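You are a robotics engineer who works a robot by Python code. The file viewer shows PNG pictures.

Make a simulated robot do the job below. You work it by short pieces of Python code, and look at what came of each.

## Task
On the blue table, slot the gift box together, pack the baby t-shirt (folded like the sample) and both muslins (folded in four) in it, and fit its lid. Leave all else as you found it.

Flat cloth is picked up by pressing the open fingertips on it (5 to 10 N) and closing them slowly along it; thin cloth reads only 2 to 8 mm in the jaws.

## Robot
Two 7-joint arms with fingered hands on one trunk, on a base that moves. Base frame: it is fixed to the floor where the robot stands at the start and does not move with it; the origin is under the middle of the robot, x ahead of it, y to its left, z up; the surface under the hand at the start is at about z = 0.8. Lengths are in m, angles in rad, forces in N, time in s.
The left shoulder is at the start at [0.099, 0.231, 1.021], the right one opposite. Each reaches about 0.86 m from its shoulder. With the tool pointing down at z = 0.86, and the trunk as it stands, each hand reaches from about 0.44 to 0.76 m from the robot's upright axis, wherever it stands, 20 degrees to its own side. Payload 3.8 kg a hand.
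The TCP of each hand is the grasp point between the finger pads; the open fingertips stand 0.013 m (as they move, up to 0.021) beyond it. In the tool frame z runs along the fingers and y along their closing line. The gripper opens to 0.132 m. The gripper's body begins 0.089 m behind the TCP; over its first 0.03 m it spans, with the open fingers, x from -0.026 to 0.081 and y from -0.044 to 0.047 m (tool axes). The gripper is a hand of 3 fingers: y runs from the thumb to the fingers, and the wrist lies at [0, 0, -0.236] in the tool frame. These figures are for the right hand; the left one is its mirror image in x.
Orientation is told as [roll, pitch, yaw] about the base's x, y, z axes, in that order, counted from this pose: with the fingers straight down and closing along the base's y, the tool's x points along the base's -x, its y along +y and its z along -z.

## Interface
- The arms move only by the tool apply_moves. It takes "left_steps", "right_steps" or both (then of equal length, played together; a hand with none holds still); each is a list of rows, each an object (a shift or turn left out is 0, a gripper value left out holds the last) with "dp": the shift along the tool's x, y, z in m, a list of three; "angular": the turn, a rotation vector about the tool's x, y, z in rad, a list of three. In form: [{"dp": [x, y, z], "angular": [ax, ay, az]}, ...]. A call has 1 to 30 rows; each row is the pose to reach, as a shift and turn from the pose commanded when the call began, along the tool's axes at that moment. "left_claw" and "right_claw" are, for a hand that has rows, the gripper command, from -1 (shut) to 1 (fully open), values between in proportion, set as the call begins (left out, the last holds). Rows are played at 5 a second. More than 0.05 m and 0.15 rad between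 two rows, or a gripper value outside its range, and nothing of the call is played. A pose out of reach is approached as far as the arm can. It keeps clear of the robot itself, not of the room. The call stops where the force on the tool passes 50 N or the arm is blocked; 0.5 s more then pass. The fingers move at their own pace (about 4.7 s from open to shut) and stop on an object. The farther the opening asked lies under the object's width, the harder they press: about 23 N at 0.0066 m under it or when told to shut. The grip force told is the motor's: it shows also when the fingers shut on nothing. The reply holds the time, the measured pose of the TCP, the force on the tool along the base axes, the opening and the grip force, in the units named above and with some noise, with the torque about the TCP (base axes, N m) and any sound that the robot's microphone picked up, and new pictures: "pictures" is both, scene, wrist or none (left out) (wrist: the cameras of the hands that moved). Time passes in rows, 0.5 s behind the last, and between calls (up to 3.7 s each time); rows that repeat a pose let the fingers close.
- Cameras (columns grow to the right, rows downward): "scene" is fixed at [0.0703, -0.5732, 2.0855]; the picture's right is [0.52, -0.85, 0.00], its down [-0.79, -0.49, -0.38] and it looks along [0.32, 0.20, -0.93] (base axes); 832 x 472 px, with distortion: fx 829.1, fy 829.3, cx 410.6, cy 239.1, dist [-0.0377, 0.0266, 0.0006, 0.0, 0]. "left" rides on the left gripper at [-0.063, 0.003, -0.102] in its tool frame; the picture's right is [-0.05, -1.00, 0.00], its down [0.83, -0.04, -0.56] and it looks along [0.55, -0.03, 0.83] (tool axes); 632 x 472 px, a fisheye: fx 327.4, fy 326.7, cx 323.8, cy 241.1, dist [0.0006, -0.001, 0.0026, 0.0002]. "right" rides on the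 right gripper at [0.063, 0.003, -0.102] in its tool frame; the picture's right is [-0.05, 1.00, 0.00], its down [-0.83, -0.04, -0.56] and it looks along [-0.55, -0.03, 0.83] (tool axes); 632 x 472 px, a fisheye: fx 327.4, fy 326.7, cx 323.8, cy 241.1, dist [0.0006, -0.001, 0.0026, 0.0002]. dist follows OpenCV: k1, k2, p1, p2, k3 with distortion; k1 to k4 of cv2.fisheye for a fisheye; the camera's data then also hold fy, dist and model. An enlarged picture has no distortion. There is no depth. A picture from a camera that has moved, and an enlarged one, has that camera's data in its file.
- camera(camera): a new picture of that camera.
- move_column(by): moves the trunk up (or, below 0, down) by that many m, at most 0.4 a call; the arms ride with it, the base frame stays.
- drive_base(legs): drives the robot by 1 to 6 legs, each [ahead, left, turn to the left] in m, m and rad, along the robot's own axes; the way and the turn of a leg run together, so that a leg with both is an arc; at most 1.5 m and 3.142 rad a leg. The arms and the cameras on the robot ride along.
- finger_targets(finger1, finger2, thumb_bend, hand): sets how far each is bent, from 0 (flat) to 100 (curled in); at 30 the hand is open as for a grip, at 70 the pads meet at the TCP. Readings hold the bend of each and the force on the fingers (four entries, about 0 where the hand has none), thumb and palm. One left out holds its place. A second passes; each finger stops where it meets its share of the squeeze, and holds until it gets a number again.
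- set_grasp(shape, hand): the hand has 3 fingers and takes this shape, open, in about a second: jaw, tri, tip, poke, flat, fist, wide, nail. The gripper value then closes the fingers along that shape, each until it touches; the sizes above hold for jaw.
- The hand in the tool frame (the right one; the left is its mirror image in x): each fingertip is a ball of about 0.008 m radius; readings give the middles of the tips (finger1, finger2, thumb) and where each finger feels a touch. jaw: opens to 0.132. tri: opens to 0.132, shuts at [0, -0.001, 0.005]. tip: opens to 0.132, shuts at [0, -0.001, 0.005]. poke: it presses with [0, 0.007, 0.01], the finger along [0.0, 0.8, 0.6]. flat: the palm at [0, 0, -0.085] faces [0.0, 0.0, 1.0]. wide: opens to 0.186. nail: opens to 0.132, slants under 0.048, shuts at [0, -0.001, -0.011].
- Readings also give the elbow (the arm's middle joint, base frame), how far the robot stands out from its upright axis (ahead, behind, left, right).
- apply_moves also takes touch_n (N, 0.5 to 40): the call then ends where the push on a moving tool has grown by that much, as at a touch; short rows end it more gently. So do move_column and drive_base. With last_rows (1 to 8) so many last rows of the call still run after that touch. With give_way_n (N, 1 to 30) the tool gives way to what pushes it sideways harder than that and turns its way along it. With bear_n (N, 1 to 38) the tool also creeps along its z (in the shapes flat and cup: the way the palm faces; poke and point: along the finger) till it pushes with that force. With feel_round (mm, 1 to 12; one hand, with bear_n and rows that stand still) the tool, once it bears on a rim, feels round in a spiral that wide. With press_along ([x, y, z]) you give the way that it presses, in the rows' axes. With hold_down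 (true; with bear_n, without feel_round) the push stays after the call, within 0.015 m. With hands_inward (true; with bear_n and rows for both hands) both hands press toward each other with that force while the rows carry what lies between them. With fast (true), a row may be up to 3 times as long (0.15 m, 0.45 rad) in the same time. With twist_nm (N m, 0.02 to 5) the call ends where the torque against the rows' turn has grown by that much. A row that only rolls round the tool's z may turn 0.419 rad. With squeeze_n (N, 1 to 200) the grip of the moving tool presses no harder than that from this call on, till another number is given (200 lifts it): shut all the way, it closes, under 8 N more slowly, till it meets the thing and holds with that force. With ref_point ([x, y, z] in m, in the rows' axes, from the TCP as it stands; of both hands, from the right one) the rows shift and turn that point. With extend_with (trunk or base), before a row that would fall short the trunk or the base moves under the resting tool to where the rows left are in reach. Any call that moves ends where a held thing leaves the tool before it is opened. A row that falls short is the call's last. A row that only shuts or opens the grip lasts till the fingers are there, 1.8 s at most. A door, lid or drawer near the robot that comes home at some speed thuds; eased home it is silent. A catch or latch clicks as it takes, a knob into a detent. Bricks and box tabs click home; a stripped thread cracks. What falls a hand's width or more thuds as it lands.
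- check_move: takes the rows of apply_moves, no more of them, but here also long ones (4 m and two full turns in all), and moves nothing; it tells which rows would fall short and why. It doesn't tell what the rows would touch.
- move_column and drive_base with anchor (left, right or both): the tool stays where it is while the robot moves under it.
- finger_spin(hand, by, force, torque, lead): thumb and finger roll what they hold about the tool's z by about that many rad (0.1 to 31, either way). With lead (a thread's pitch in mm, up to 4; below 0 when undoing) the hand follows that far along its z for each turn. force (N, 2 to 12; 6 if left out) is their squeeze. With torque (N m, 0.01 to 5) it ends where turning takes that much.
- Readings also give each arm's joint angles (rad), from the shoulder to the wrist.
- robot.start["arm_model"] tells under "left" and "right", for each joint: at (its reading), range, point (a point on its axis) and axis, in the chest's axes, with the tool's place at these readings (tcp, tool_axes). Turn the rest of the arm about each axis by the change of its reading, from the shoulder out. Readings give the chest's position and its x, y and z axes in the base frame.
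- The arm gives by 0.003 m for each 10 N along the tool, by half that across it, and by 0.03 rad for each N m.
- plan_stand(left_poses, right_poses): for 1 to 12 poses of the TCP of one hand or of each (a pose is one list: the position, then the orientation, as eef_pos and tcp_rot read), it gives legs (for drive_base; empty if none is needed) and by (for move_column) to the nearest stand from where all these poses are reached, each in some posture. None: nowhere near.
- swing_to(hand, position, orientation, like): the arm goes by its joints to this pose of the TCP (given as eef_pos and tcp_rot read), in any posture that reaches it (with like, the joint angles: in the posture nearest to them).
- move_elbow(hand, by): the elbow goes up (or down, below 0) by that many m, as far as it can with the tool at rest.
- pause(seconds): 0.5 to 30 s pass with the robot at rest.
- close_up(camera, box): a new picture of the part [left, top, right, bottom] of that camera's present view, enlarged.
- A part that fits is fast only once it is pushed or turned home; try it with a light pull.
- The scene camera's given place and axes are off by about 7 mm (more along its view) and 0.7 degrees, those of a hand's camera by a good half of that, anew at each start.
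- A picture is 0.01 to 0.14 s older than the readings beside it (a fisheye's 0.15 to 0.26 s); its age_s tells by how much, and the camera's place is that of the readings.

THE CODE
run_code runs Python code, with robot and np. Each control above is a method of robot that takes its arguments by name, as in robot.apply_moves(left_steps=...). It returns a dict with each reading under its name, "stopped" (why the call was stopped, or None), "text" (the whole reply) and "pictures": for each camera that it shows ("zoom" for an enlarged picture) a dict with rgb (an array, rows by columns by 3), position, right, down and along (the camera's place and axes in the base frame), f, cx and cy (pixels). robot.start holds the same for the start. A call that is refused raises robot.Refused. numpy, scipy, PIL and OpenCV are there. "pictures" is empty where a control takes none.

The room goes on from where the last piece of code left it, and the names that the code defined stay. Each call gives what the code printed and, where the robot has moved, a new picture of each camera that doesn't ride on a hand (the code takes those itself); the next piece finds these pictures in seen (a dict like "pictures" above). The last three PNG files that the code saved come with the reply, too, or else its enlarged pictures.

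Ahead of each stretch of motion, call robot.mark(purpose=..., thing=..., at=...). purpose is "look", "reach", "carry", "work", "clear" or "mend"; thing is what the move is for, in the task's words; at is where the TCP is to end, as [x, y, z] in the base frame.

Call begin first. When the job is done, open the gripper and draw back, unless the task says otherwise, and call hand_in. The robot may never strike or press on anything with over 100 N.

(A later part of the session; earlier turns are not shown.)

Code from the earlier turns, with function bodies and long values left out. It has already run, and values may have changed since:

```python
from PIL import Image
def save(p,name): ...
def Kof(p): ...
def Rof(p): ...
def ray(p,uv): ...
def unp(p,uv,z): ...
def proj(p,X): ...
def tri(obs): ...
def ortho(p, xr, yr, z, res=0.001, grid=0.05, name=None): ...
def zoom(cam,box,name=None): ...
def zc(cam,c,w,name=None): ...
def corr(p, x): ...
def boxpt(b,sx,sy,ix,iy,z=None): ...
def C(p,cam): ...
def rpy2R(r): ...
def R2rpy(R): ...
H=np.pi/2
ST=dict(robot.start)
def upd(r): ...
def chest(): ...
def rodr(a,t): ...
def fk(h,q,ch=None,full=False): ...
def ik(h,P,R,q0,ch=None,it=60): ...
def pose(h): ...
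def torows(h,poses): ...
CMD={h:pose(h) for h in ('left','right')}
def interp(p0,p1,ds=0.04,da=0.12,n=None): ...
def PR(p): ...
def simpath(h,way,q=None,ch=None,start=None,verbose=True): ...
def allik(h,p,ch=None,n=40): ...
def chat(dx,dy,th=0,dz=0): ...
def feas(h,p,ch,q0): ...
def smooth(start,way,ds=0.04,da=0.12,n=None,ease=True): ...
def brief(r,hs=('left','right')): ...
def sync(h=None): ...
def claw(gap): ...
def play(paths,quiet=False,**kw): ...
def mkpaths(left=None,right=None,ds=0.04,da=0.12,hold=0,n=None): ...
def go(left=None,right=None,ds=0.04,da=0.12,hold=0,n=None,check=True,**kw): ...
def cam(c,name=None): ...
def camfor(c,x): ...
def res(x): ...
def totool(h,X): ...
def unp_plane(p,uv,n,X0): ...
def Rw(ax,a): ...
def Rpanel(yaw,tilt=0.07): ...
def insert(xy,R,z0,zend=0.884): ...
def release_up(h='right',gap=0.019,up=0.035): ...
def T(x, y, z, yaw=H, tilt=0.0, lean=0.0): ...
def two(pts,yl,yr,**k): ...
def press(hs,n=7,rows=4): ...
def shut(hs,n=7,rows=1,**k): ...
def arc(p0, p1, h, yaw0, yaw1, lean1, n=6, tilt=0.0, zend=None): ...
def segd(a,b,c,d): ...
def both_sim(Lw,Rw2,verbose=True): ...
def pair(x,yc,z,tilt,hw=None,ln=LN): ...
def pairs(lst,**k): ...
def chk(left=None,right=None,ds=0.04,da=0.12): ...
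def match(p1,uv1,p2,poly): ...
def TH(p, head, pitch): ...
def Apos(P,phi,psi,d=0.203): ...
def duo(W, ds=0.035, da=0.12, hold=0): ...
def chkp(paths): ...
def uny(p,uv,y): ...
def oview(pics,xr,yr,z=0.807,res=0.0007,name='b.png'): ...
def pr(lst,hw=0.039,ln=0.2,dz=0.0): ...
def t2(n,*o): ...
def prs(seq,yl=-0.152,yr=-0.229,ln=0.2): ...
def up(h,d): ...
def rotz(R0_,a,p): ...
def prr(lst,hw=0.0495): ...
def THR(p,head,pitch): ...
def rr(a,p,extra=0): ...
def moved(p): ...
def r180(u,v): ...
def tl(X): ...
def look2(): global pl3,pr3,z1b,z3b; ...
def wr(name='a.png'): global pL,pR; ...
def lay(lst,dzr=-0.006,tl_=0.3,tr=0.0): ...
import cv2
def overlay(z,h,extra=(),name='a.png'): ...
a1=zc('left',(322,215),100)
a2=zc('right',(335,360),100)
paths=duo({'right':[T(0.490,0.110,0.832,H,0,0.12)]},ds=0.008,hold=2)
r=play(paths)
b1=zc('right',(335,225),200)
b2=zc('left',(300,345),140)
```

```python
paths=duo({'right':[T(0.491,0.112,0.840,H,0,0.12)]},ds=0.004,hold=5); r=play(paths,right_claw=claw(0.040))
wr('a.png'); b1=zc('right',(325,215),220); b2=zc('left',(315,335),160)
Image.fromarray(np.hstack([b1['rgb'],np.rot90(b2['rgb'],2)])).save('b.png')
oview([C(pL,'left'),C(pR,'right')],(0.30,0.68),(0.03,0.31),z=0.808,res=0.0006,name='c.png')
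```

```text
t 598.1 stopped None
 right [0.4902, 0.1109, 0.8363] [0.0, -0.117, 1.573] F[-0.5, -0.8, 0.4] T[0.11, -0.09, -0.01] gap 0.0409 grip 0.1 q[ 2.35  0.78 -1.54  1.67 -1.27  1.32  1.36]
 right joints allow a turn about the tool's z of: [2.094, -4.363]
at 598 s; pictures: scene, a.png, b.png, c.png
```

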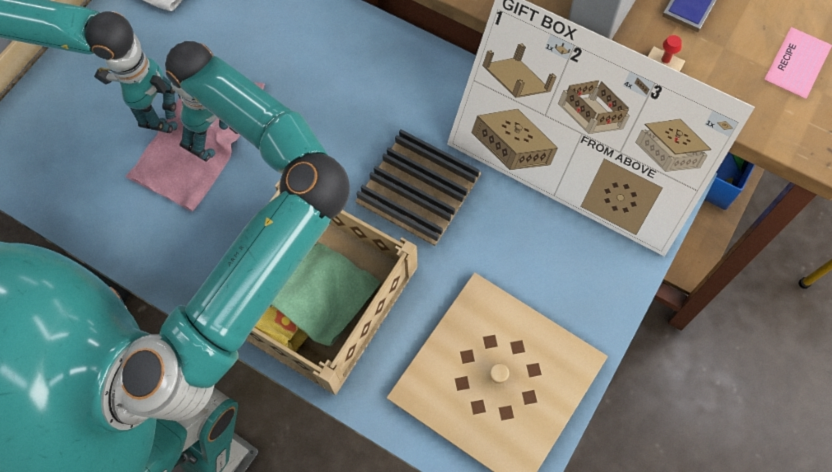

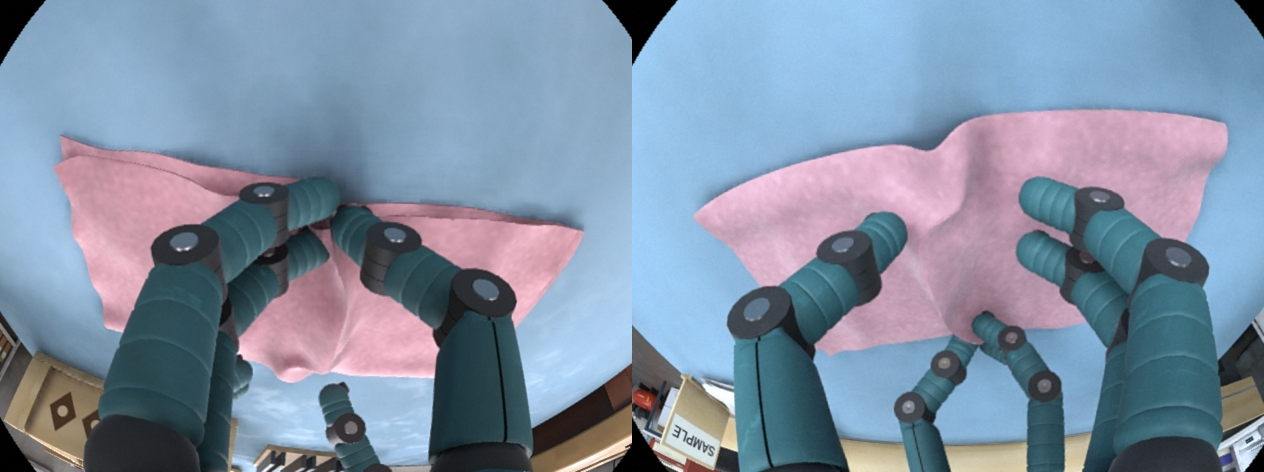

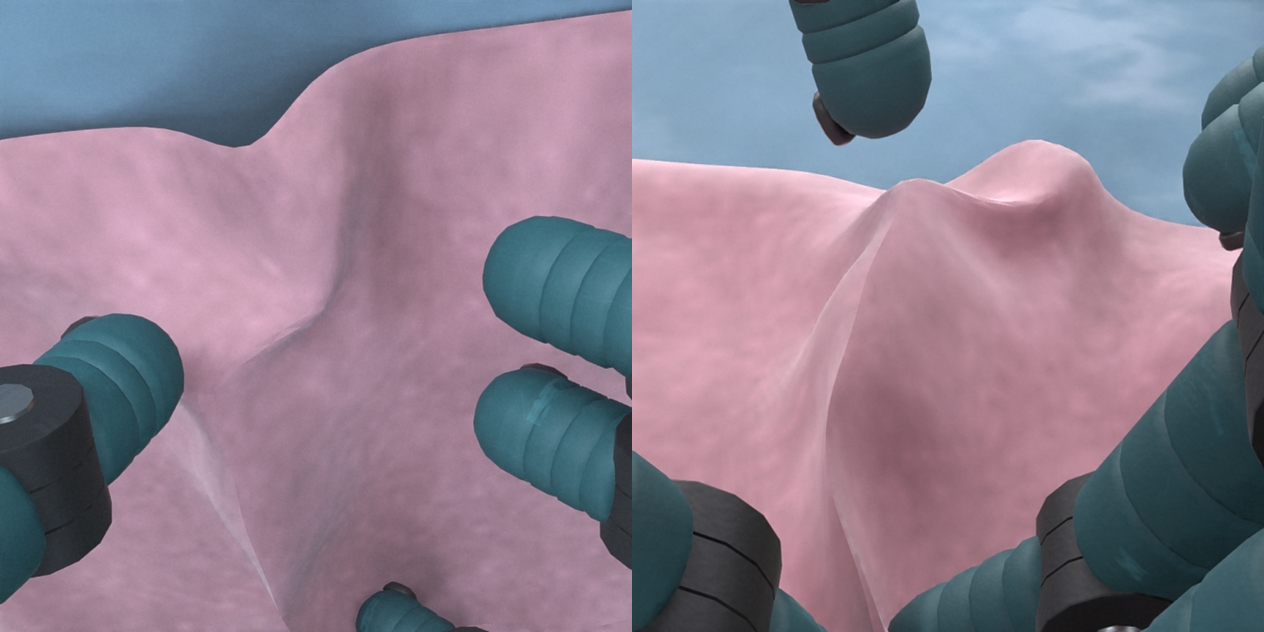

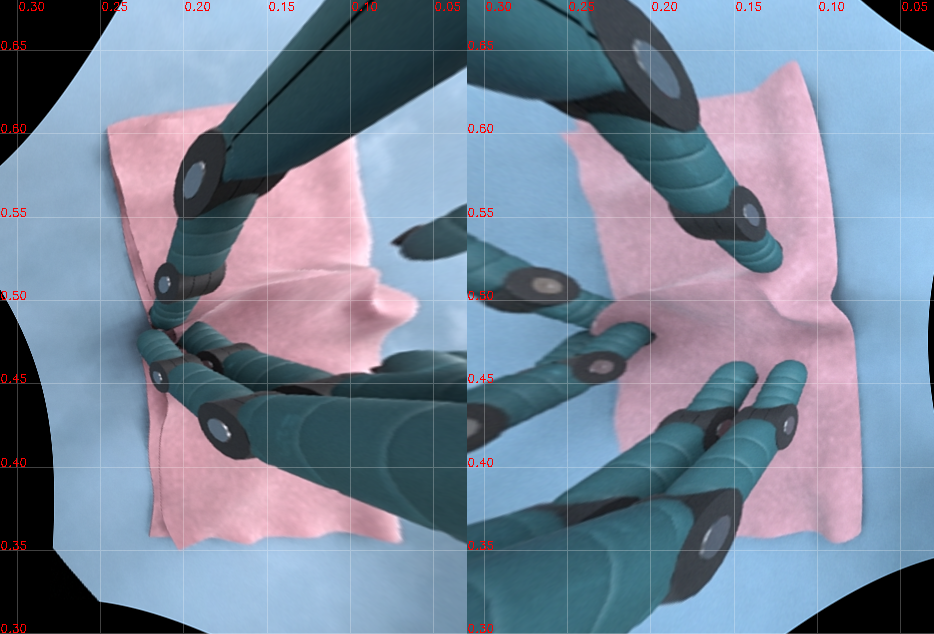

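```python
robot.mark(purpose="mend",thing="pink muslin",at=[0.493,0.105,0.815])
paths=duo({'right':[T(0.494,0.105,0.821,H,-0.04,0.06)]},ds=0.008); r=play(paths)
sync('right'); r=press(['right'],6,4)
print(ST['right_fingertips'],ST['right_touch'],ST['right_finger forces'])
b1=zc('right',(325,215),220); b2=zc('left',(315,335),160)
Image.fromarray(np.hstack([b1['rgb'],np.rot90(b2['rgb'],2)])).save('b.png')
```

```text
t 599.1 stopped None
 right [0.493, 0.1046, 0.8172] [0.04, -0.061, 1.569] F[-0.3, -0.7, 0.5] T[0.1, -0.06, 0.0] gap 0.0409 grip 0.0 q[ 2.33  0.74 -1.56  1.61 -1.26  1.36  1.33]
 right joints allow a turn about the tool's z of: [1.745, -4.363]
t 600.3 stopped None
 right [0.4934, 0.1048, 0.815] [0.033, -0.063, 1.569] F[-0.1, -1.8, 6.9] T[0.05, -0.32, -0.04] gap 0.0396 grip 0.0 q[ 2.32  0.74 -1.57  1.62 -1.27  1.35  1.33]
 right joints allow a turn about the tool's z of: [1.745, -4.363]
[[0.0122, 0.028, 0.0048], [-0.0116, 0.0285, 0.0053], [0.0001, -0.0289, 0.0038]] [None, None, [0.0051, -0.0312, 0.0144]] [0.0, 0.1, 0.0, 0.0, 6.3, 0.0]
at 600 s; pictures: scene, b.png
```

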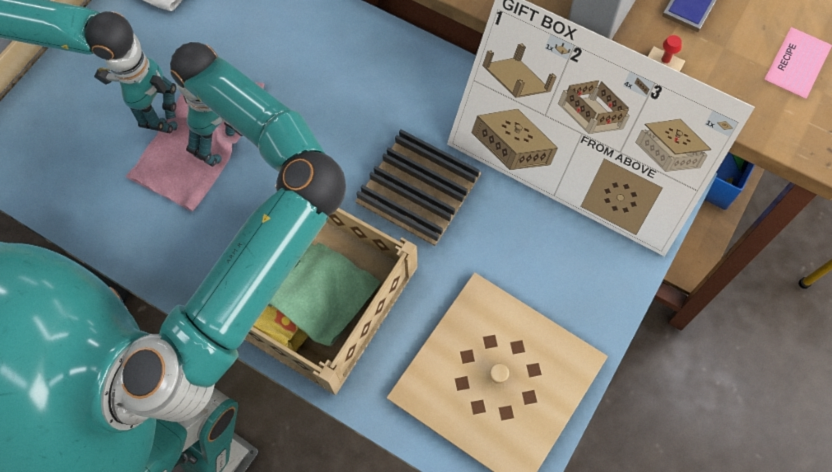

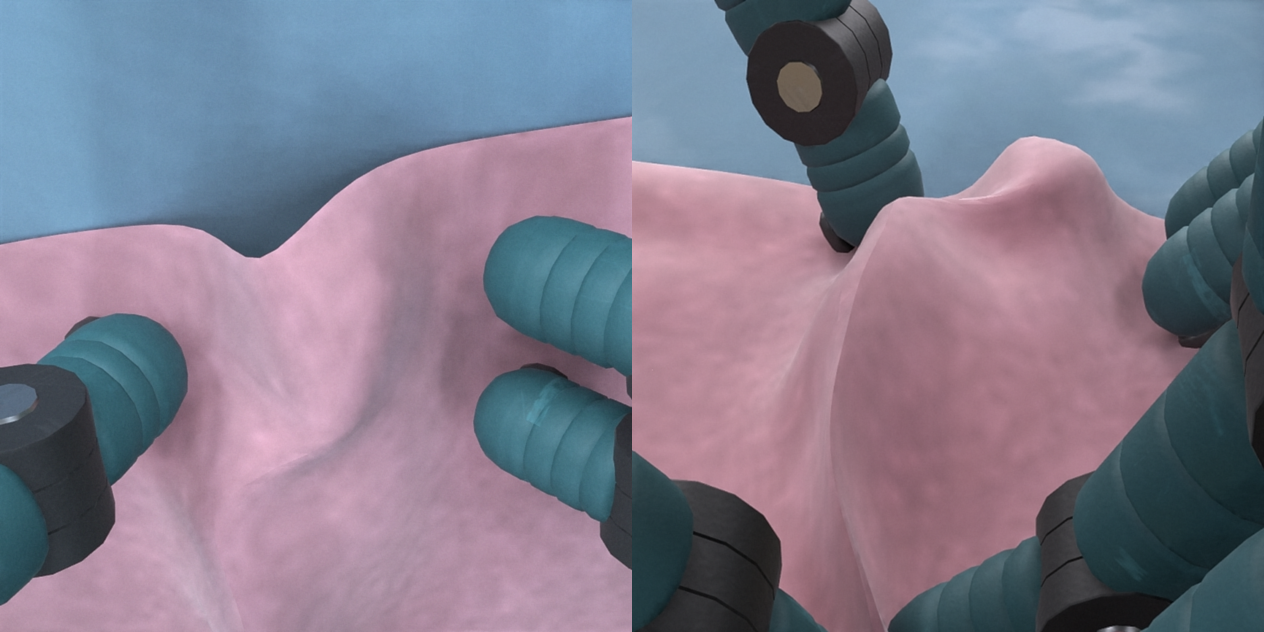

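```python
p=CMD['right'][0]
r=play({'right':[T(p[0],p[1],p[2],H,-0.012,0.06)]*7},bear_n=6,right_claw=-1)
print(ST['right_fingertips'],ST['right_touch'],ST['right_finger forces'])
b1=zc('right',(325,215),220); b2=zc('left',(315,335),160)
Image.fromarray(np.hstack([b1['rgb'],np.rot90(b2['rgb'],2)])).save('b.png')
```

```text
t 602.2 stopped None
 right [0.4928, 0.1057, 0.8161] [0.017, -0.058, 1.571] F[-1.2, -0.9, 9.0] T[0.05, -0.07, -0.01] gap 0.0000 grip 7.8 q[ 2.33  0.74 -1.57  1.63 -1.28  1.35  1.35]
 right joints allow a turn about the tool's z of: [2.269, -4.363]
[[0.0114, 0.0114, 0.0062], [-0.0122, 0.006, 0.007], [0.0002, -0.0106, 0.0051]] [None, None, [0.0051, -0.0312, 0.0144]] [0.0, 0.1, 0.0, 0.0, 0.2, 0.1]
at 603 s; pictures: scene, b.png
```

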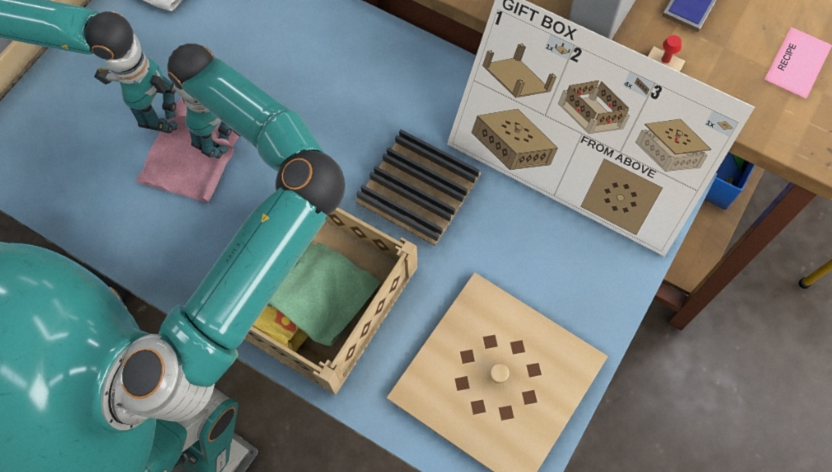

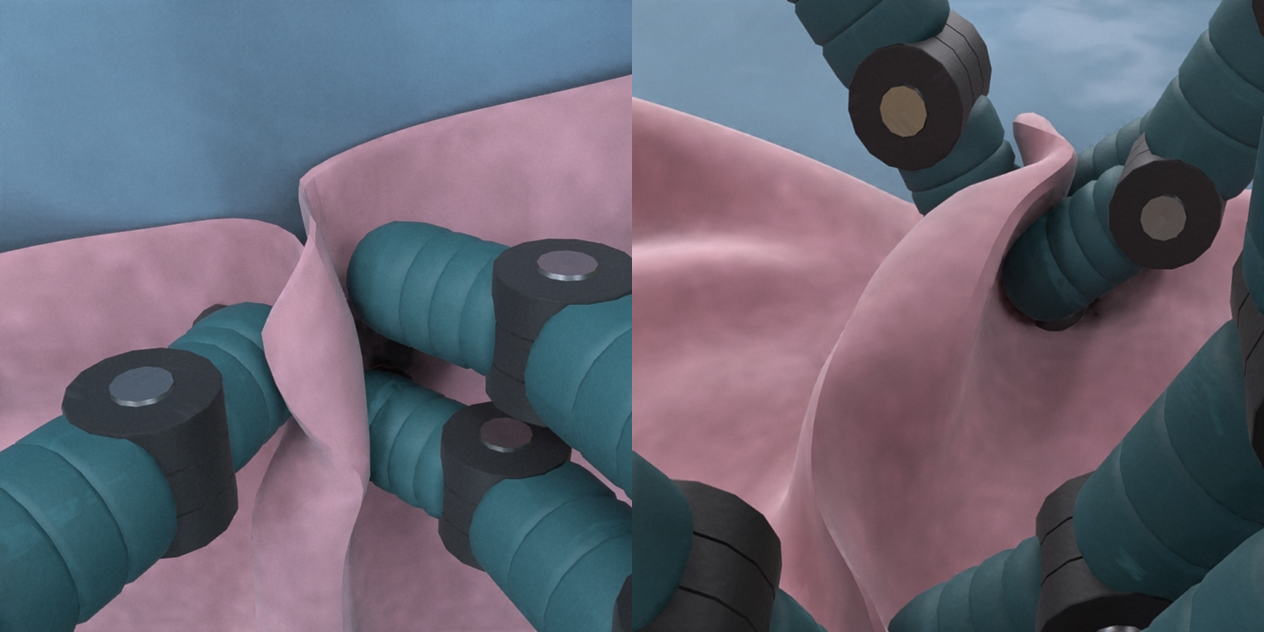

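```python
robot.mark(purpose="work",thing="pink muslin",at=[0.482,0.205,1.0])
sync()
Lw=[T(0.481,0.212,0.835,H+0.22,0,-0.12),T(0.482,0.210,0.90,H+0.16,0,-0.12),T(0.482,0.206,1.0,H+0.12,0,-0.12)]
Rw_=[T(0.492,0.107,0.831,H+0.01,0,0.07),T(0.490,0.107,0.892,H+0.04,0,0.1),T(0.487,0.103,0.99,H+0.04,0,0.12)]
paths=duo({'left':Lw,'right':Rw_},ds=0.016,hold=3); chkp(paths); r=play(paths)
wr('a.png'); zs=zc('scene',(180,110),220,'b.png')
a1=zc('left',(325,230),260); b1=zc('right',(325,230),260)
Image.fromarray(np.hstack([a1['rgb'],b1['rgb']])).save('c.png')
```

```text
t 605.9 stopped None
 left [0.4824, 0.2066, 0.9966] [0.023, 0.115, 1.7] F[0.0, -0.2, -0.6] T[0.01, 0.0, 0.0] gap 0.0000 grip 22.5 q[ 2.45  1.17 -1.31  1.7  -1.08  1.71  1.28]
 right [0.4879, 0.102, 0.9858] [0.0, -0.115, 1.618] F[-0.2, -0.4, 0.2] T[0.06, -0.04, 0.0] gap 0.0000 grip 23.4 q[ 2.54  0.81 -1.4   1.5  -1.09  1.61  1.24]
 left joints allow a turn about the tool's z of: [4.363, -1.92]
 right joints allow a turn about the tool's z of: [1.92, -4.363]
at 607 s; pictures: scene, a.png, b.png, c.png
```

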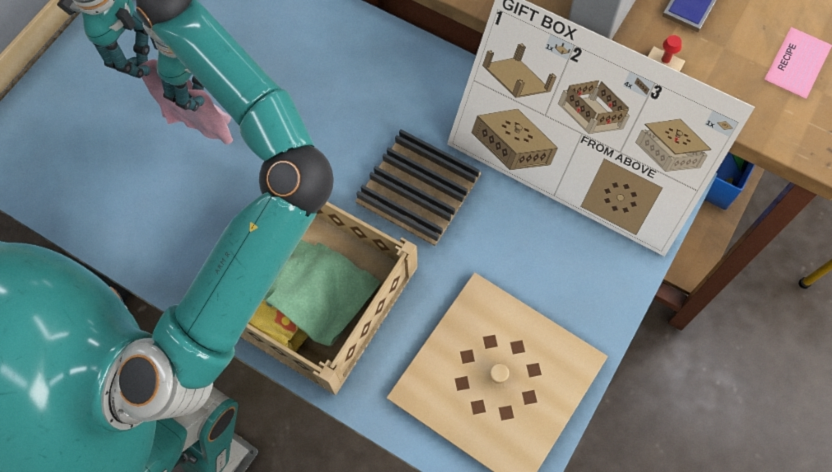

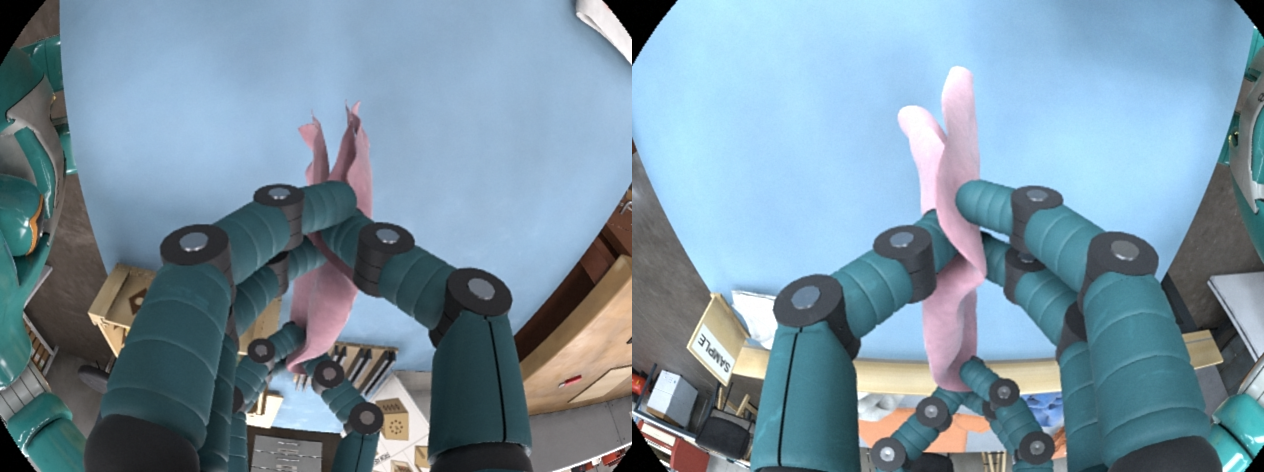

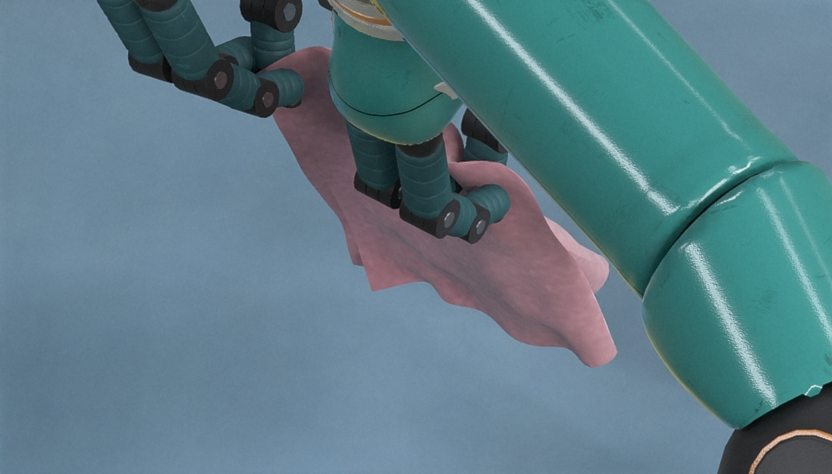

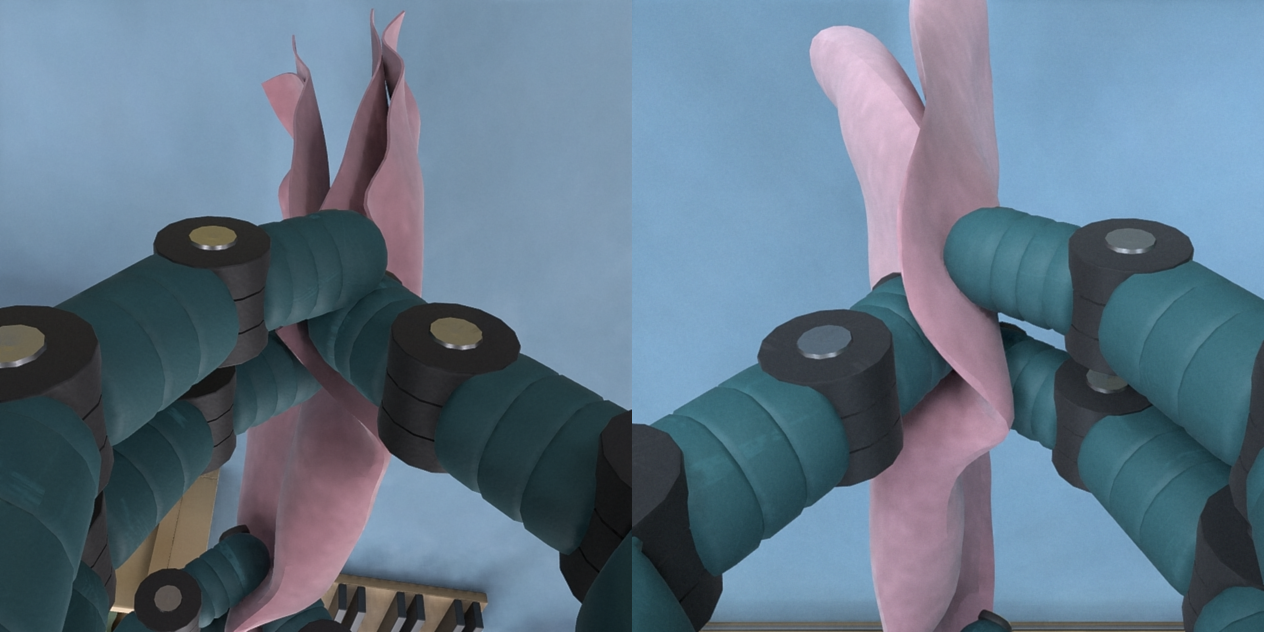

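```python
A=C(a1,'left'); S=C(zs,'scene'); Rf=C(pR,'right'); Lf=C(pL,'left')
c1=t2('near open 1',(A,(263,82)),(S,(372,291)))
c1b=t2('near open 2',(A,(295,35)),(S,(353,263)))
c2=t2('near spine',(Rf,(326,70)),(S,(603,362)))
c3=t2('far spine',(Rf,(274,108)),(S,(606,275)))
for z in (0.87,0.88,0.89): print(z,np.round(unp(A,[(373,8),(404,10)],z),3))
print(pose('left')[0],pose('right')[0])
```

```text
near open 1 [0.463 0.188 0.851] [0.0005 0.0005]
near open 2 [0.471 0.205 0.851] [0.0007 0.0007]
near spine [0.486 0.07  0.853] [0.0015 0.0015]
far spine [0.523 0.096 0.854] [0.0006 0.0006]
0.87 [[0.492 0.222 0.87 ]
 [0.501 0.223 0.87 ]]
0.88 [[0.491 0.224 0.88 ]
 [0.499 0.226 0.88 ]]
0.89 [[0.49  0.227 0.89 ]
 [0.498 0.228 0.89 ]]
[0.4824 0.2066 0.9966] [0.4879 0.102  0.9858]
at 607 s; pictures: none, as the robot has not moved
```

```python
robot.mark(purpose="carry",thing="pink muslin",at=[0.39,-0.128,1.058])
def pp(lst,hw=0.052):
    L=[];R=[]
    for x,yc,z,t,ll,lr,rot in lst:
        dx=-0.0027+hw*(-rot)
        L.append(T(x+dx,yc+hw,z+0.005,H+0.12+rot,t,-ll)); R.append(T(x-dx,yc-hw,z-0.005,H+0.04+rot,t,lr))
    return L,R
Lw,Rw_=pp([(0.468,0.10,1.045,0,0.12,0.12,-0.03),(0.44,0.01,1.068,0,0.12,0.13,-0.07),(0.41,-0.10,1.068,0,0.11,0.15,-0.1),(0.392,-0.18,1.056,0,0.10,0.17,-0.1)])
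both_sim(Lw,Rw_)
paths=duo({'left':Lw,'right':Rw_},ds=0.02,hold=3); print(chkp(paths))
```

```text
L [0.467 0.152 1.05 ] [1.58 1.78 1.33] 0.000 R [0.469 0.048 1.04 ] [1.56 1.71 1.24] 0.000 gap 0.128
L [0.441 0.062 1.073] [1.44 1.79 1.43] 0.000 R [ 0.439 -0.042  1.063] [1.73 1.77 1.22] 0.000 gap 0.129
L [ 0.412 -0.048  1.073] [1.18 1.8  1.48] 0.000 R [ 0.407 -0.152  1.063] [1.86 1.86 1.08] 0.000 gap 0.130
L [ 0.394 -0.128  1.061] [0.87 1.82 1.44] 0.000 R [ 0.389 -0.232  1.051] [1.87 1.93 0.89] 0.000 gap 0.131
every row is in reach
22
at 607 s; pictures: scene
```

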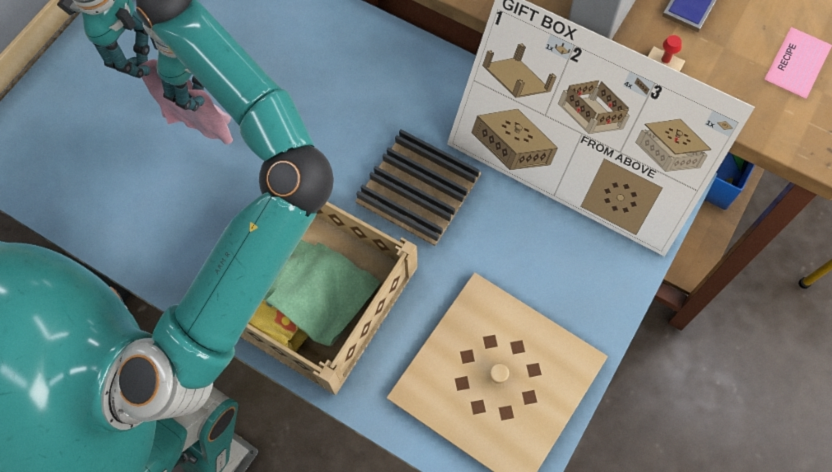

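```python
sc0=zc('scene',(315,295),240)
r=play(paths)
wr('a.png'); zs=zc('scene',(300,270),260,'b.png')
a1=zc('left',(325,190),330); b1=zc('right',(325,190),330)
Image.fromarray(np.hstack([a1['rgb'],b1['rgb']])).save('c.png')
```

```text
t 611.3 stopped None
 left [0.3968, -0.1274, 1.0579] [0.004, 0.102, 1.594] F[-0.2, -0.2, -0.4] T[0.01, -0.03, 0.01] gap 0.0000 grip 22.8 q[ 2.79  0.19 -1.3   0.88 -1.03  1.75  1.41]
 right [0.388, -0.2317, 1.0496] [0.016, -0.169, 1.503] F[-0.5, -1.0, 0.4] T[0.13, -0.1, -0.01] gap 0.0000 grip 23.7 q[ 2.52  1.78 -1.25  1.88 -0.91  1.95  0.92]
 left joints allow a turn about the tool's z of: [4.363, -1.745]
 right joints allow a turn about the tool's z of: [2.094, -3.84]
at 612 s; pictures: scene, a.png, b.png, c.png
```

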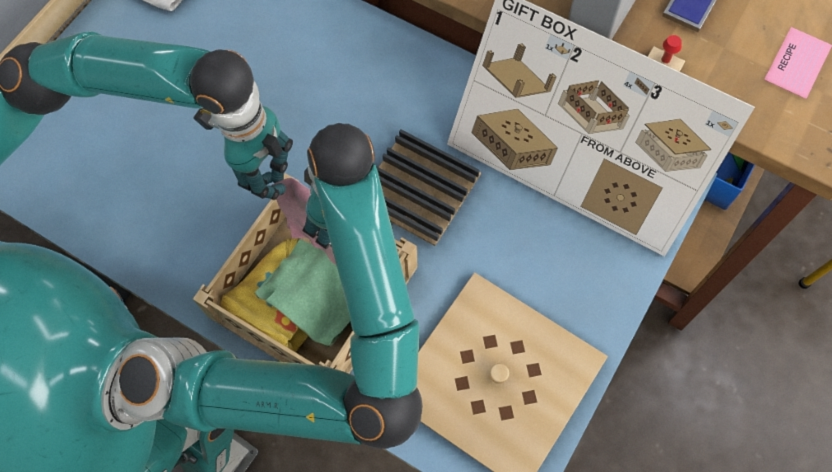

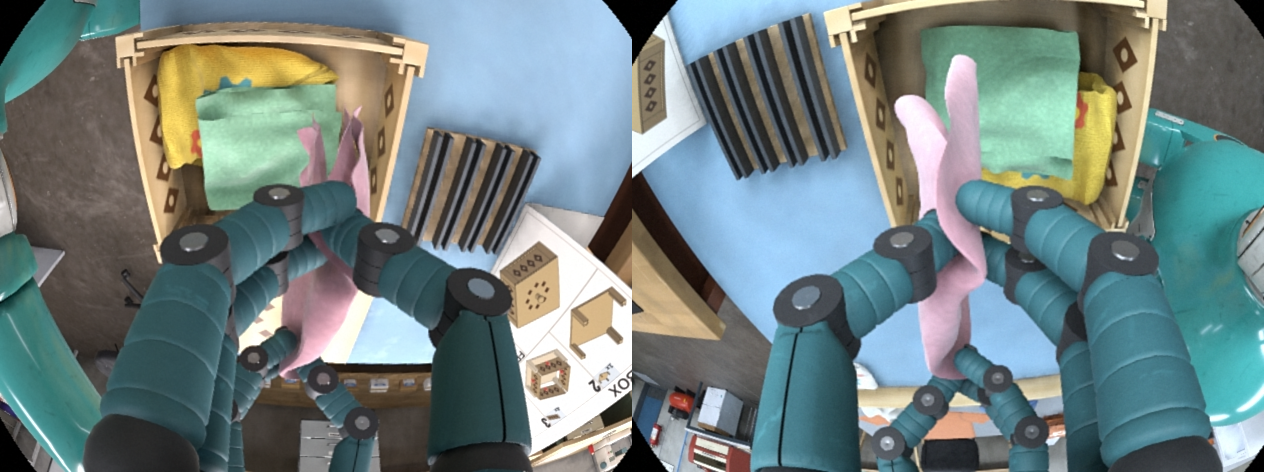

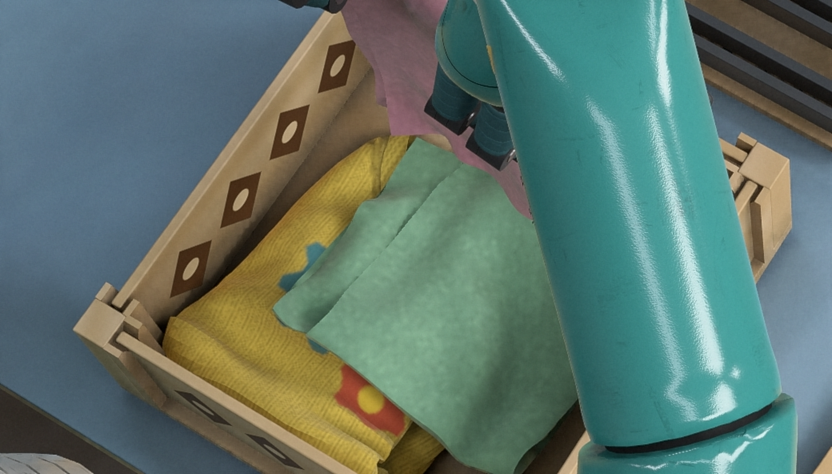

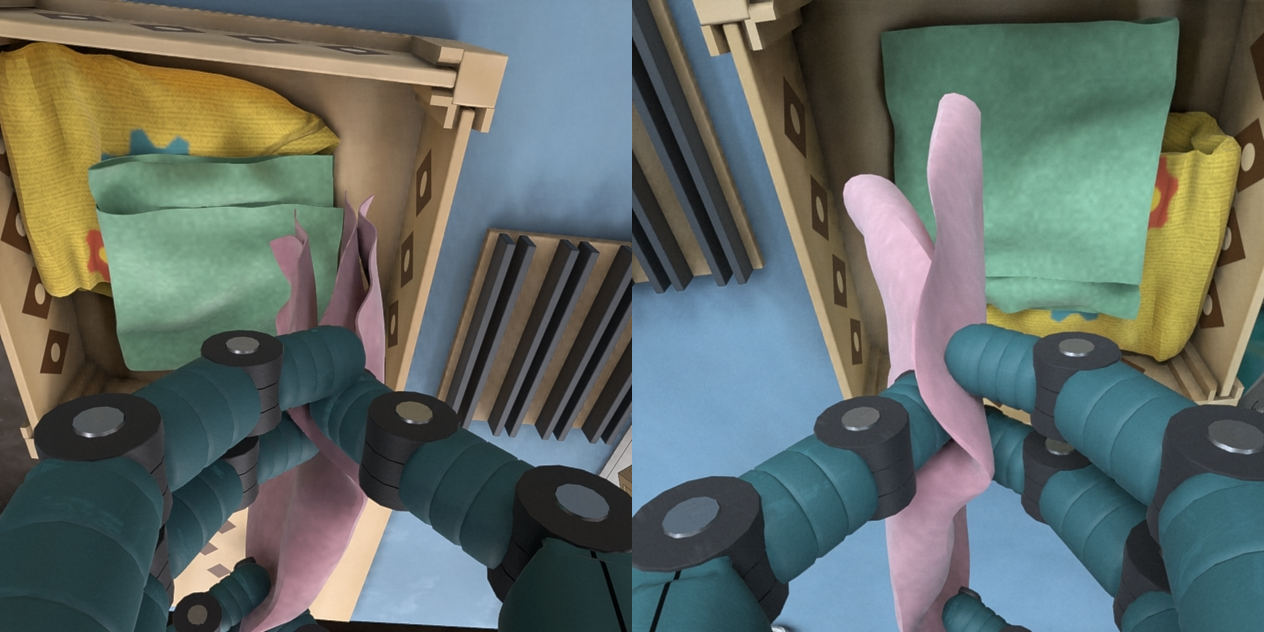

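```python
A=C(a1,'left'); Bq=C(b1,'right'); S=C(zs,'scene'); S0=C(sc0,'scene')
t2('g near-left low',(A,(90,168)),(Bq,(508,314)),(S,(274,313)))
t2('g near-left top',(A,(97,211)),(Bq,(506,285)),(S,(305,335)))
t2('g near-right',(A,(130,368)),(Bq,(546,20)))
t2('g far-left',(A,(333,156)),(S,(415,138)))
t2('g far-left top',(A,(341,208)),(S,(462,163)))
t2('flower',(A,(100,254)),(Bq,(520,197)),(S,(370,400)))
t2('pink near open',(A,(272,241)),(S,(391,134)))
for z in (0.82,0.83): print('g far-right',np.round(unp(Bq,(251,33),z),3))
for z in (0.912,): print('pink',np.round(unp(A,[(272,241),(296,210),(346,192),(374,196)],z),3),np.round(unp(Bq,[(326,96),(215,185)],z),3))
print('rim',np.round(unp(A,[(470,110),(440,250),(400,420)],0.897),3),np.round(unp(Bq,[(108,30),(160,200),(212,380)],0.897),3))
def hm(A,B,xr,yr,zs_,res=0.001,win=15):
    best=None
    for z in zs_:
        a=cv2.cvtColor(ortho(A,xr,yr,z,res=res),cv2.COLOR_RGB2GRAY).astype(np.float32); b=cv2.cvtColor(ortho(B,xr,yr,z,res=res),cv2.COLOR_RGB2GRAY).astype(np.float32)
    return
```

```text
g near-left low [ 0.28  -0.131  0.873] [0.0006 0.0011 0.0008]
g near-left top [ 0.28  -0.151  0.872] [0.0012 0.002  0.0012]
g near-right [ 0.273 -0.27   0.848] [0.0003 0.0003]
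g far-left [ 0.404 -0.124  0.829] [0.0001 0.0001]
g far-left top [ 0.409 -0.152  0.825] [0.0035 0.0035]
flower [ 0.27  -0.188  0.846] [0.0041 0.0024 0.0022]
pink near open [ 0.376 -0.144  0.917] [0.0004 0.0004]
g far-right [[ 0.41  -0.279  0.82 ]]
g far-right [[ 0.409 -0.28   0.83 ]]
pink [[ 0.376 -0.145  0.912]
 [ 0.386 -0.13   0.912]
 [ 0.408 -0.121  0.912]
 [ 0.421 -0.121  0.912]] [[ 0.377 -0.265  0.912]
 [ 0.427 -0.239  0.912]]
rim [[ 0.459 -0.087  0.897]
 [ 0.461 -0.148  0.897]
 [ 0.461 -0.261  0.897]] [[ 0.456 -0.294  0.897]
 [ 0.457 -0.231  0.897]
 [ 0.46  -0.125  0.897]]
at 612 s; pictures: none, as the robot has not moved
```

```python
robot.mark(purpose="carry",thing="pink muslin",at=[0.317,-0.138,0.889])
Lw,Rw_=pp([(0.400,-0.186,1.025,0,0.10,0.17,-0.1),(0.425,-0.19,0.99,0,0.09,0.17,-0.1),(0.439,-0.19,0.961,0,0.09,0.17,-0.1),(0.416,-0.19,0.951,0.04,0.09,0.18,-0.1),(0.382,-0.19,0.931,0.08,0.08,0.21,-0.1),(0.347,-0.19,0.908,0.1,0.07,0.24,-0.1),(0.316,-0.19,0.885,0.1,0.07,0.26,-0.1)])
both_sim(Lw,Rw_)
paths=duo({'left':Lw,'right':Rw_},ds=0.0115,hold=2); print(chkp(paths))
```

```text
L [ 0.402 -0.134  1.03 ] [0.92 1.7  1.42] 0.000 R [ 0.397 -0.238  1.02 ] [1.92 1.87 0.86] 0.000 gap 0.131
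L [ 0.427 -0.138  0.995] [0.87 1.65 1.36] 0.000 R [ 0.422 -0.242  0.985] [1.91 1.78 0.79] 0.000 gap 0.130
L [ 0.441 -0.138  0.966] [0.88 1.6  1.34] 0.000 R [ 0.436 -0.242  0.956] [1.92 1.69 0.76] 0.000 gap 0.130
L [ 0.418 -0.138  0.956] [1.07 1.55 1.47] 0.000 R [ 0.413 -0.242  0.946] [2.04 1.63 0.78] 0.000 gap 0.131
L [ 0.384 -0.138  0.936] [1.26 1.49 1.63] 0.000 R [ 0.379 -0.242  0.926] [2.21 1.54 0.78] 0.000 gap 0.133
L [ 0.349 -0.138  0.913] [1.4  1.45 1.77] 0.000 R [ 0.344 -0.242  0.903] [2.35 1.46 0.76] 0.000 gap 0.135
L [ 0.318 -0.138  0.89 ] [1.5  1.4  1.89] 0.000 R [ 0.313 -0.242  0.88 ] [2.46 1.41 0.72] 0.000 gap 0.137
every row is in reach
24
at 612 s; pictures: scene
```

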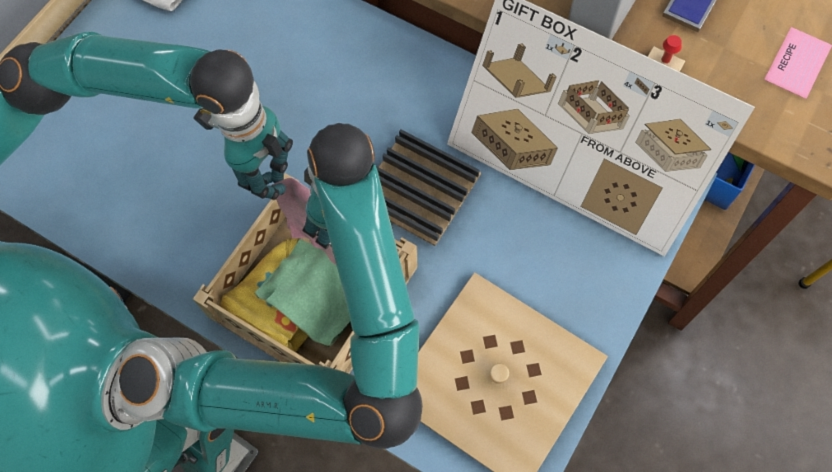

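```python
r=play(paths)
wr('a.png'); zs=zc('scene',(305,280),260,'b.png')
a1=zc('left',(380,220),380); b1=zc('right',(260,220),380)
Image.fromarray(np.hstack([a1['rgb'],b1['rgb']])).save('c.png')
```

```text
t 616.9 stopped None
 left [0.3194, -0.1378, 0.8876] [-0.094, 0.07, 1.595] F[0.0, -0.1, -0.3] T[0.0, -0.01, 0.0] gap 0.0000 grip 23.2 q[ 2.67  0.18 -1.46  1.49 -1.2   1.36  1.87]
 right [0.3122, -0.24, 0.8789] [-0.078, -0.271, 1.502] F[-0.4, -0.6, 0.1] T[0.07, -0.08, -0.01] gap 0.0000 grip 23.2 q[ 2.32  2.31 -1.51  2.46 -1.07  1.4   0.72]
 left joints allow a turn about the tool's z of: [4.887, -1.222]
 right joints allow a turn about the tool's z of: [2.269, -3.84]
at 617 s; pictures: scene, a.png, b.png, c.png
```

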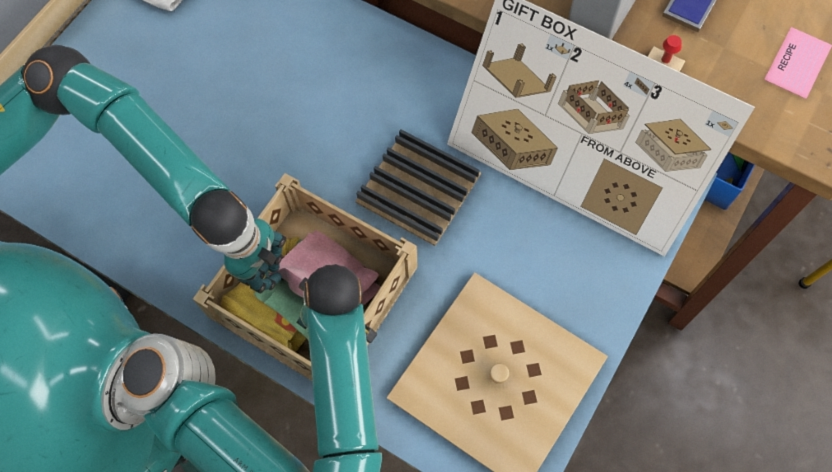

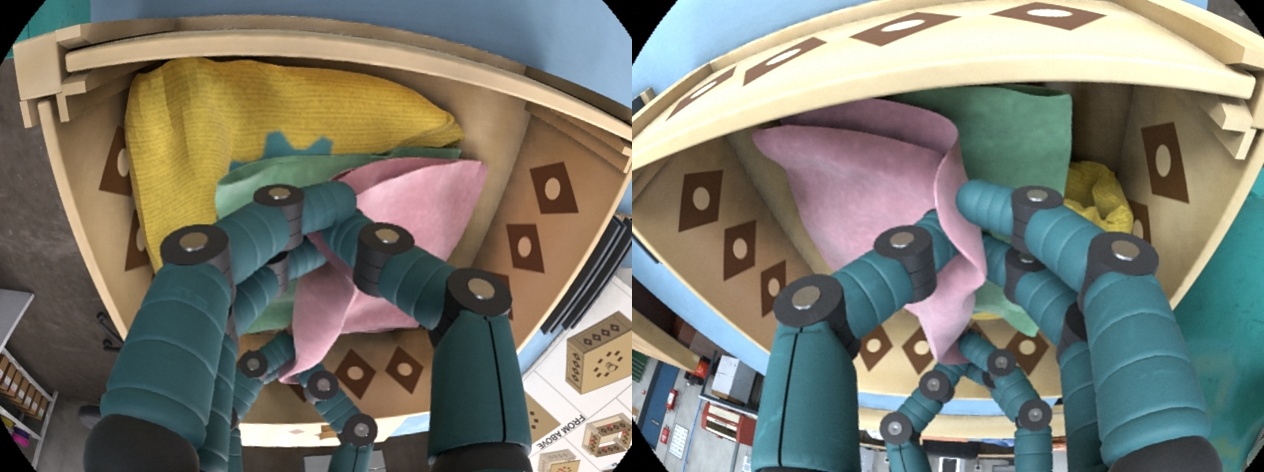

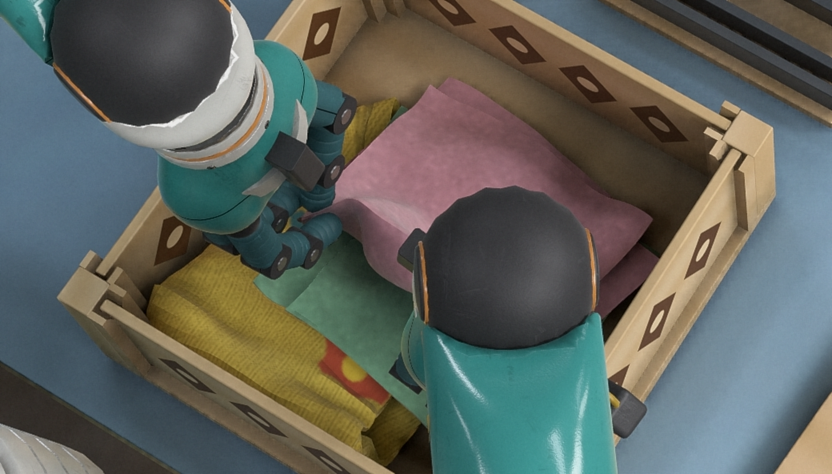

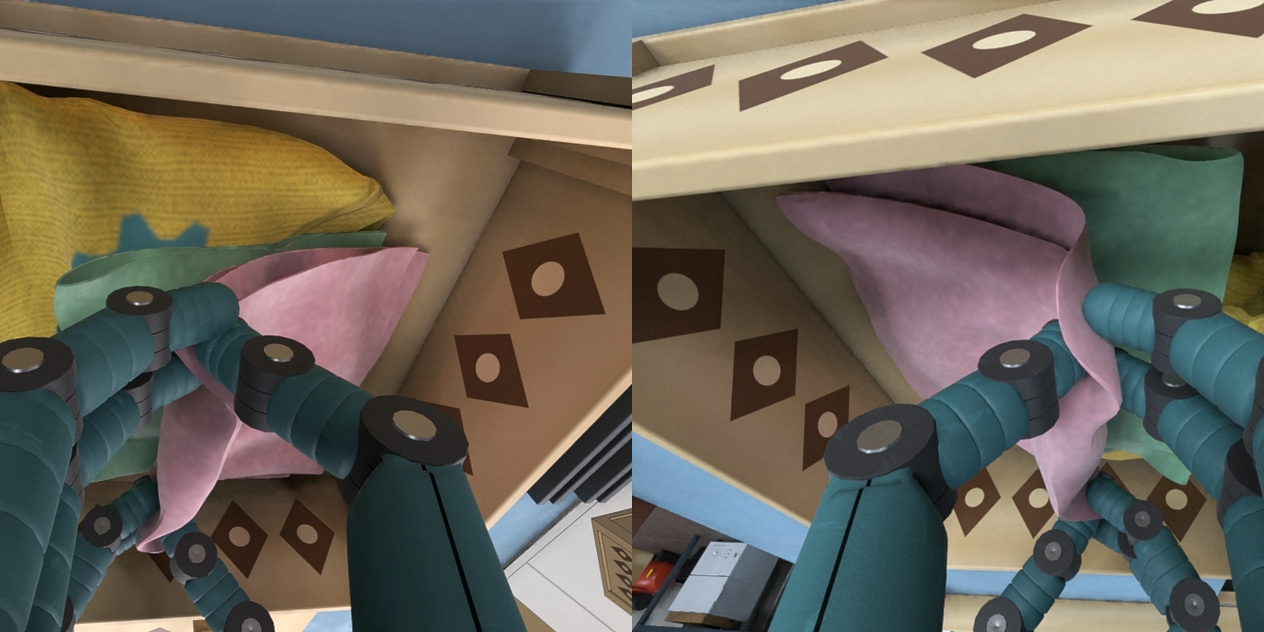

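```python
L1=[T(0.309,-0.138,0.886,H+0.02,0.2,-0.07)]; R1=[T(0.300,-0.242,0.872,H-0.06,0.1,0.28)]
L2=[T(0.306,-0.138,0.890,H+0.02,0.2,-0.07)]; R2=[T(0.298,-0.242,0.876,H-0.06,0.1,0.28)]
L3=[T(0.296,-0.137,0.903,H+0.02,0.17,-0.07),T(0.29,-0.13,0.93,H+0.02,0.1,-0.08),T(0.30,-0.09,0.985,H+0.02,0.05,-0.1)]
R3=[T(0.290,-0.243,0.890,H-0.06,0.07,0.28),T(0.288,-0.25,0.92,H-0.06,0.03,0.27),T(0.31,-0.29,0.975,H-0.06,0,0.2)]
both_sim(L1+L2+L3,R1+R2+R3)
paths=duo({'left':L1,'right':R1},ds=0.006); chkp(paths); r=play(paths)
robot.mark(purpose="clear",thing="pink muslin",at=[0.30,-0.09,0.985])
paths=duo({'left':L2,'right':R2},ds=0.002,hold=2); r=play(paths,left_claw=claw(0.024),right_claw=claw(0.024))
paths=duo({'left':L3,'right':R3},ds=0.012,hold=2); chkp(paths); r=play(paths)
wr('a.png'); zs=zc('scene',(305,280),260,'b.png')
a1=zc('left',(370,200),380); b1=zc('right',(260,200),380)
Image.fromarray(np.hstack([a1['rgb'],b1['rgb']])).save('c.png')
```

```text
L [ 0.309 -0.138  0.886] [1.57 1.37 1.99] 0.000 R [ 0.302 -0.244  0.873] [2.48 1.39 0.68] 0.004 gap 0.141
L [ 0.306 -0.138  0.89 ] [1.57 1.38 1.99] 0.000 R [ 0.3   -0.244  0.877] [2.48 1.4  0.68] 0.004 gap 0.141
L [ 0.296 -0.137  0.903] [1.57 1.4  1.98] 0.000 R [ 0.29  -0.243  0.89 ] [2.47 1.46 0.68] 0.000 gap 0.141
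L [ 0.29 -0.13  0.93] [1.55 1.43 1.94] 0.000 R [ 0.288 -0.25   0.92 ] [2.4  1.58 0.69] 0.000 gap 0.155
L [ 0.3   -0.09   0.985] [1.6  1.51 1.88] 0.000 R [ 0.31  -0.29   0.975] [2.16 1.79 0.65] 0.000 gap 0.231
every row is in reach
t 618.0 stopped None
 left [0.3106, -0.1382, 0.8833] [-0.194, 0.075, 1.597] F[-0.1, -0.3, -0.5] T[0.05, -0.04, 0.01] gap 0.0000 grip 23.5 q[ 2.7   0.16 -1.46  1.57 -1.29  1.35  1.99]
 right [0.2979, -0.2401, 0.8703] [-0.075, -0.29, 1.502] F[-0.7, -0.6, 0.0] T[0.09, -0.13, -0.02] gap 0.0000 grip 23.2 q[ 2.34  2.38 -1.56  2.5  -1.08  1.4   0.7 ]
 left joints allow a turn about the tool's z of: [4.887, -1.047]
 right joints allow a turn about the tool's z of: [2.443, -3.84]
t 619.2 stopped None
 left [0.3075, -0.1381, 0.8877] [-0.19, 0.075, 1.596] F[0.0, -0.1, -0.5] T[0.01, -0.03, 0.01] gap 0.0231 grip 0.1 q[ 2.71  0.16 -1.45  1.57 -1.28  1.36  1.99]
 right [0.2963, -0.2406, 0.8748] [-0.077, -0.292, 1.503] F[-0.4, -0.7, 0.4] T[0.08, -0.06, -0.01] gap 0.0244 grip 0.0 q[ 2.34  2.38 -1.54  2.5  -1.06  1.41  0.7 ]
 left joints allow a turn about the tool's z of: [4.887, -1.047]
 right joints allow a turn about the tool's z of: [2.443, -3.84]
t 622.1 stopped None
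 left [0.3015, -0.0904, 0.9828] [-0.042, 0.1, 1.595] F[-0.2, 0.1, -0.3] T[-0.03, -0.04, 0.01] gap 0.0231 grip 0.1 q[ 2.72  0.37 -1.28  1.6  -1.08  1.51  1.88]
 right [0.3085, -0.2885, 0.9738] [0.009, -0.206, 1.501] F[-0.6, -0.8, 0.2] T[0.11, -0.11, -0.02] gap 0.0241 grip 0.1 q[ 2.39  2.22 -1.29  2.17 -0.9   1.82  0.69]
 left joints allow a turn about the tool's z of: [4.887, -1.222]
 right joints allow a turn about the tool's z of: [2.443, -3.665]
at 622 s; pictures: scene, a.png, b.png, c.png
```

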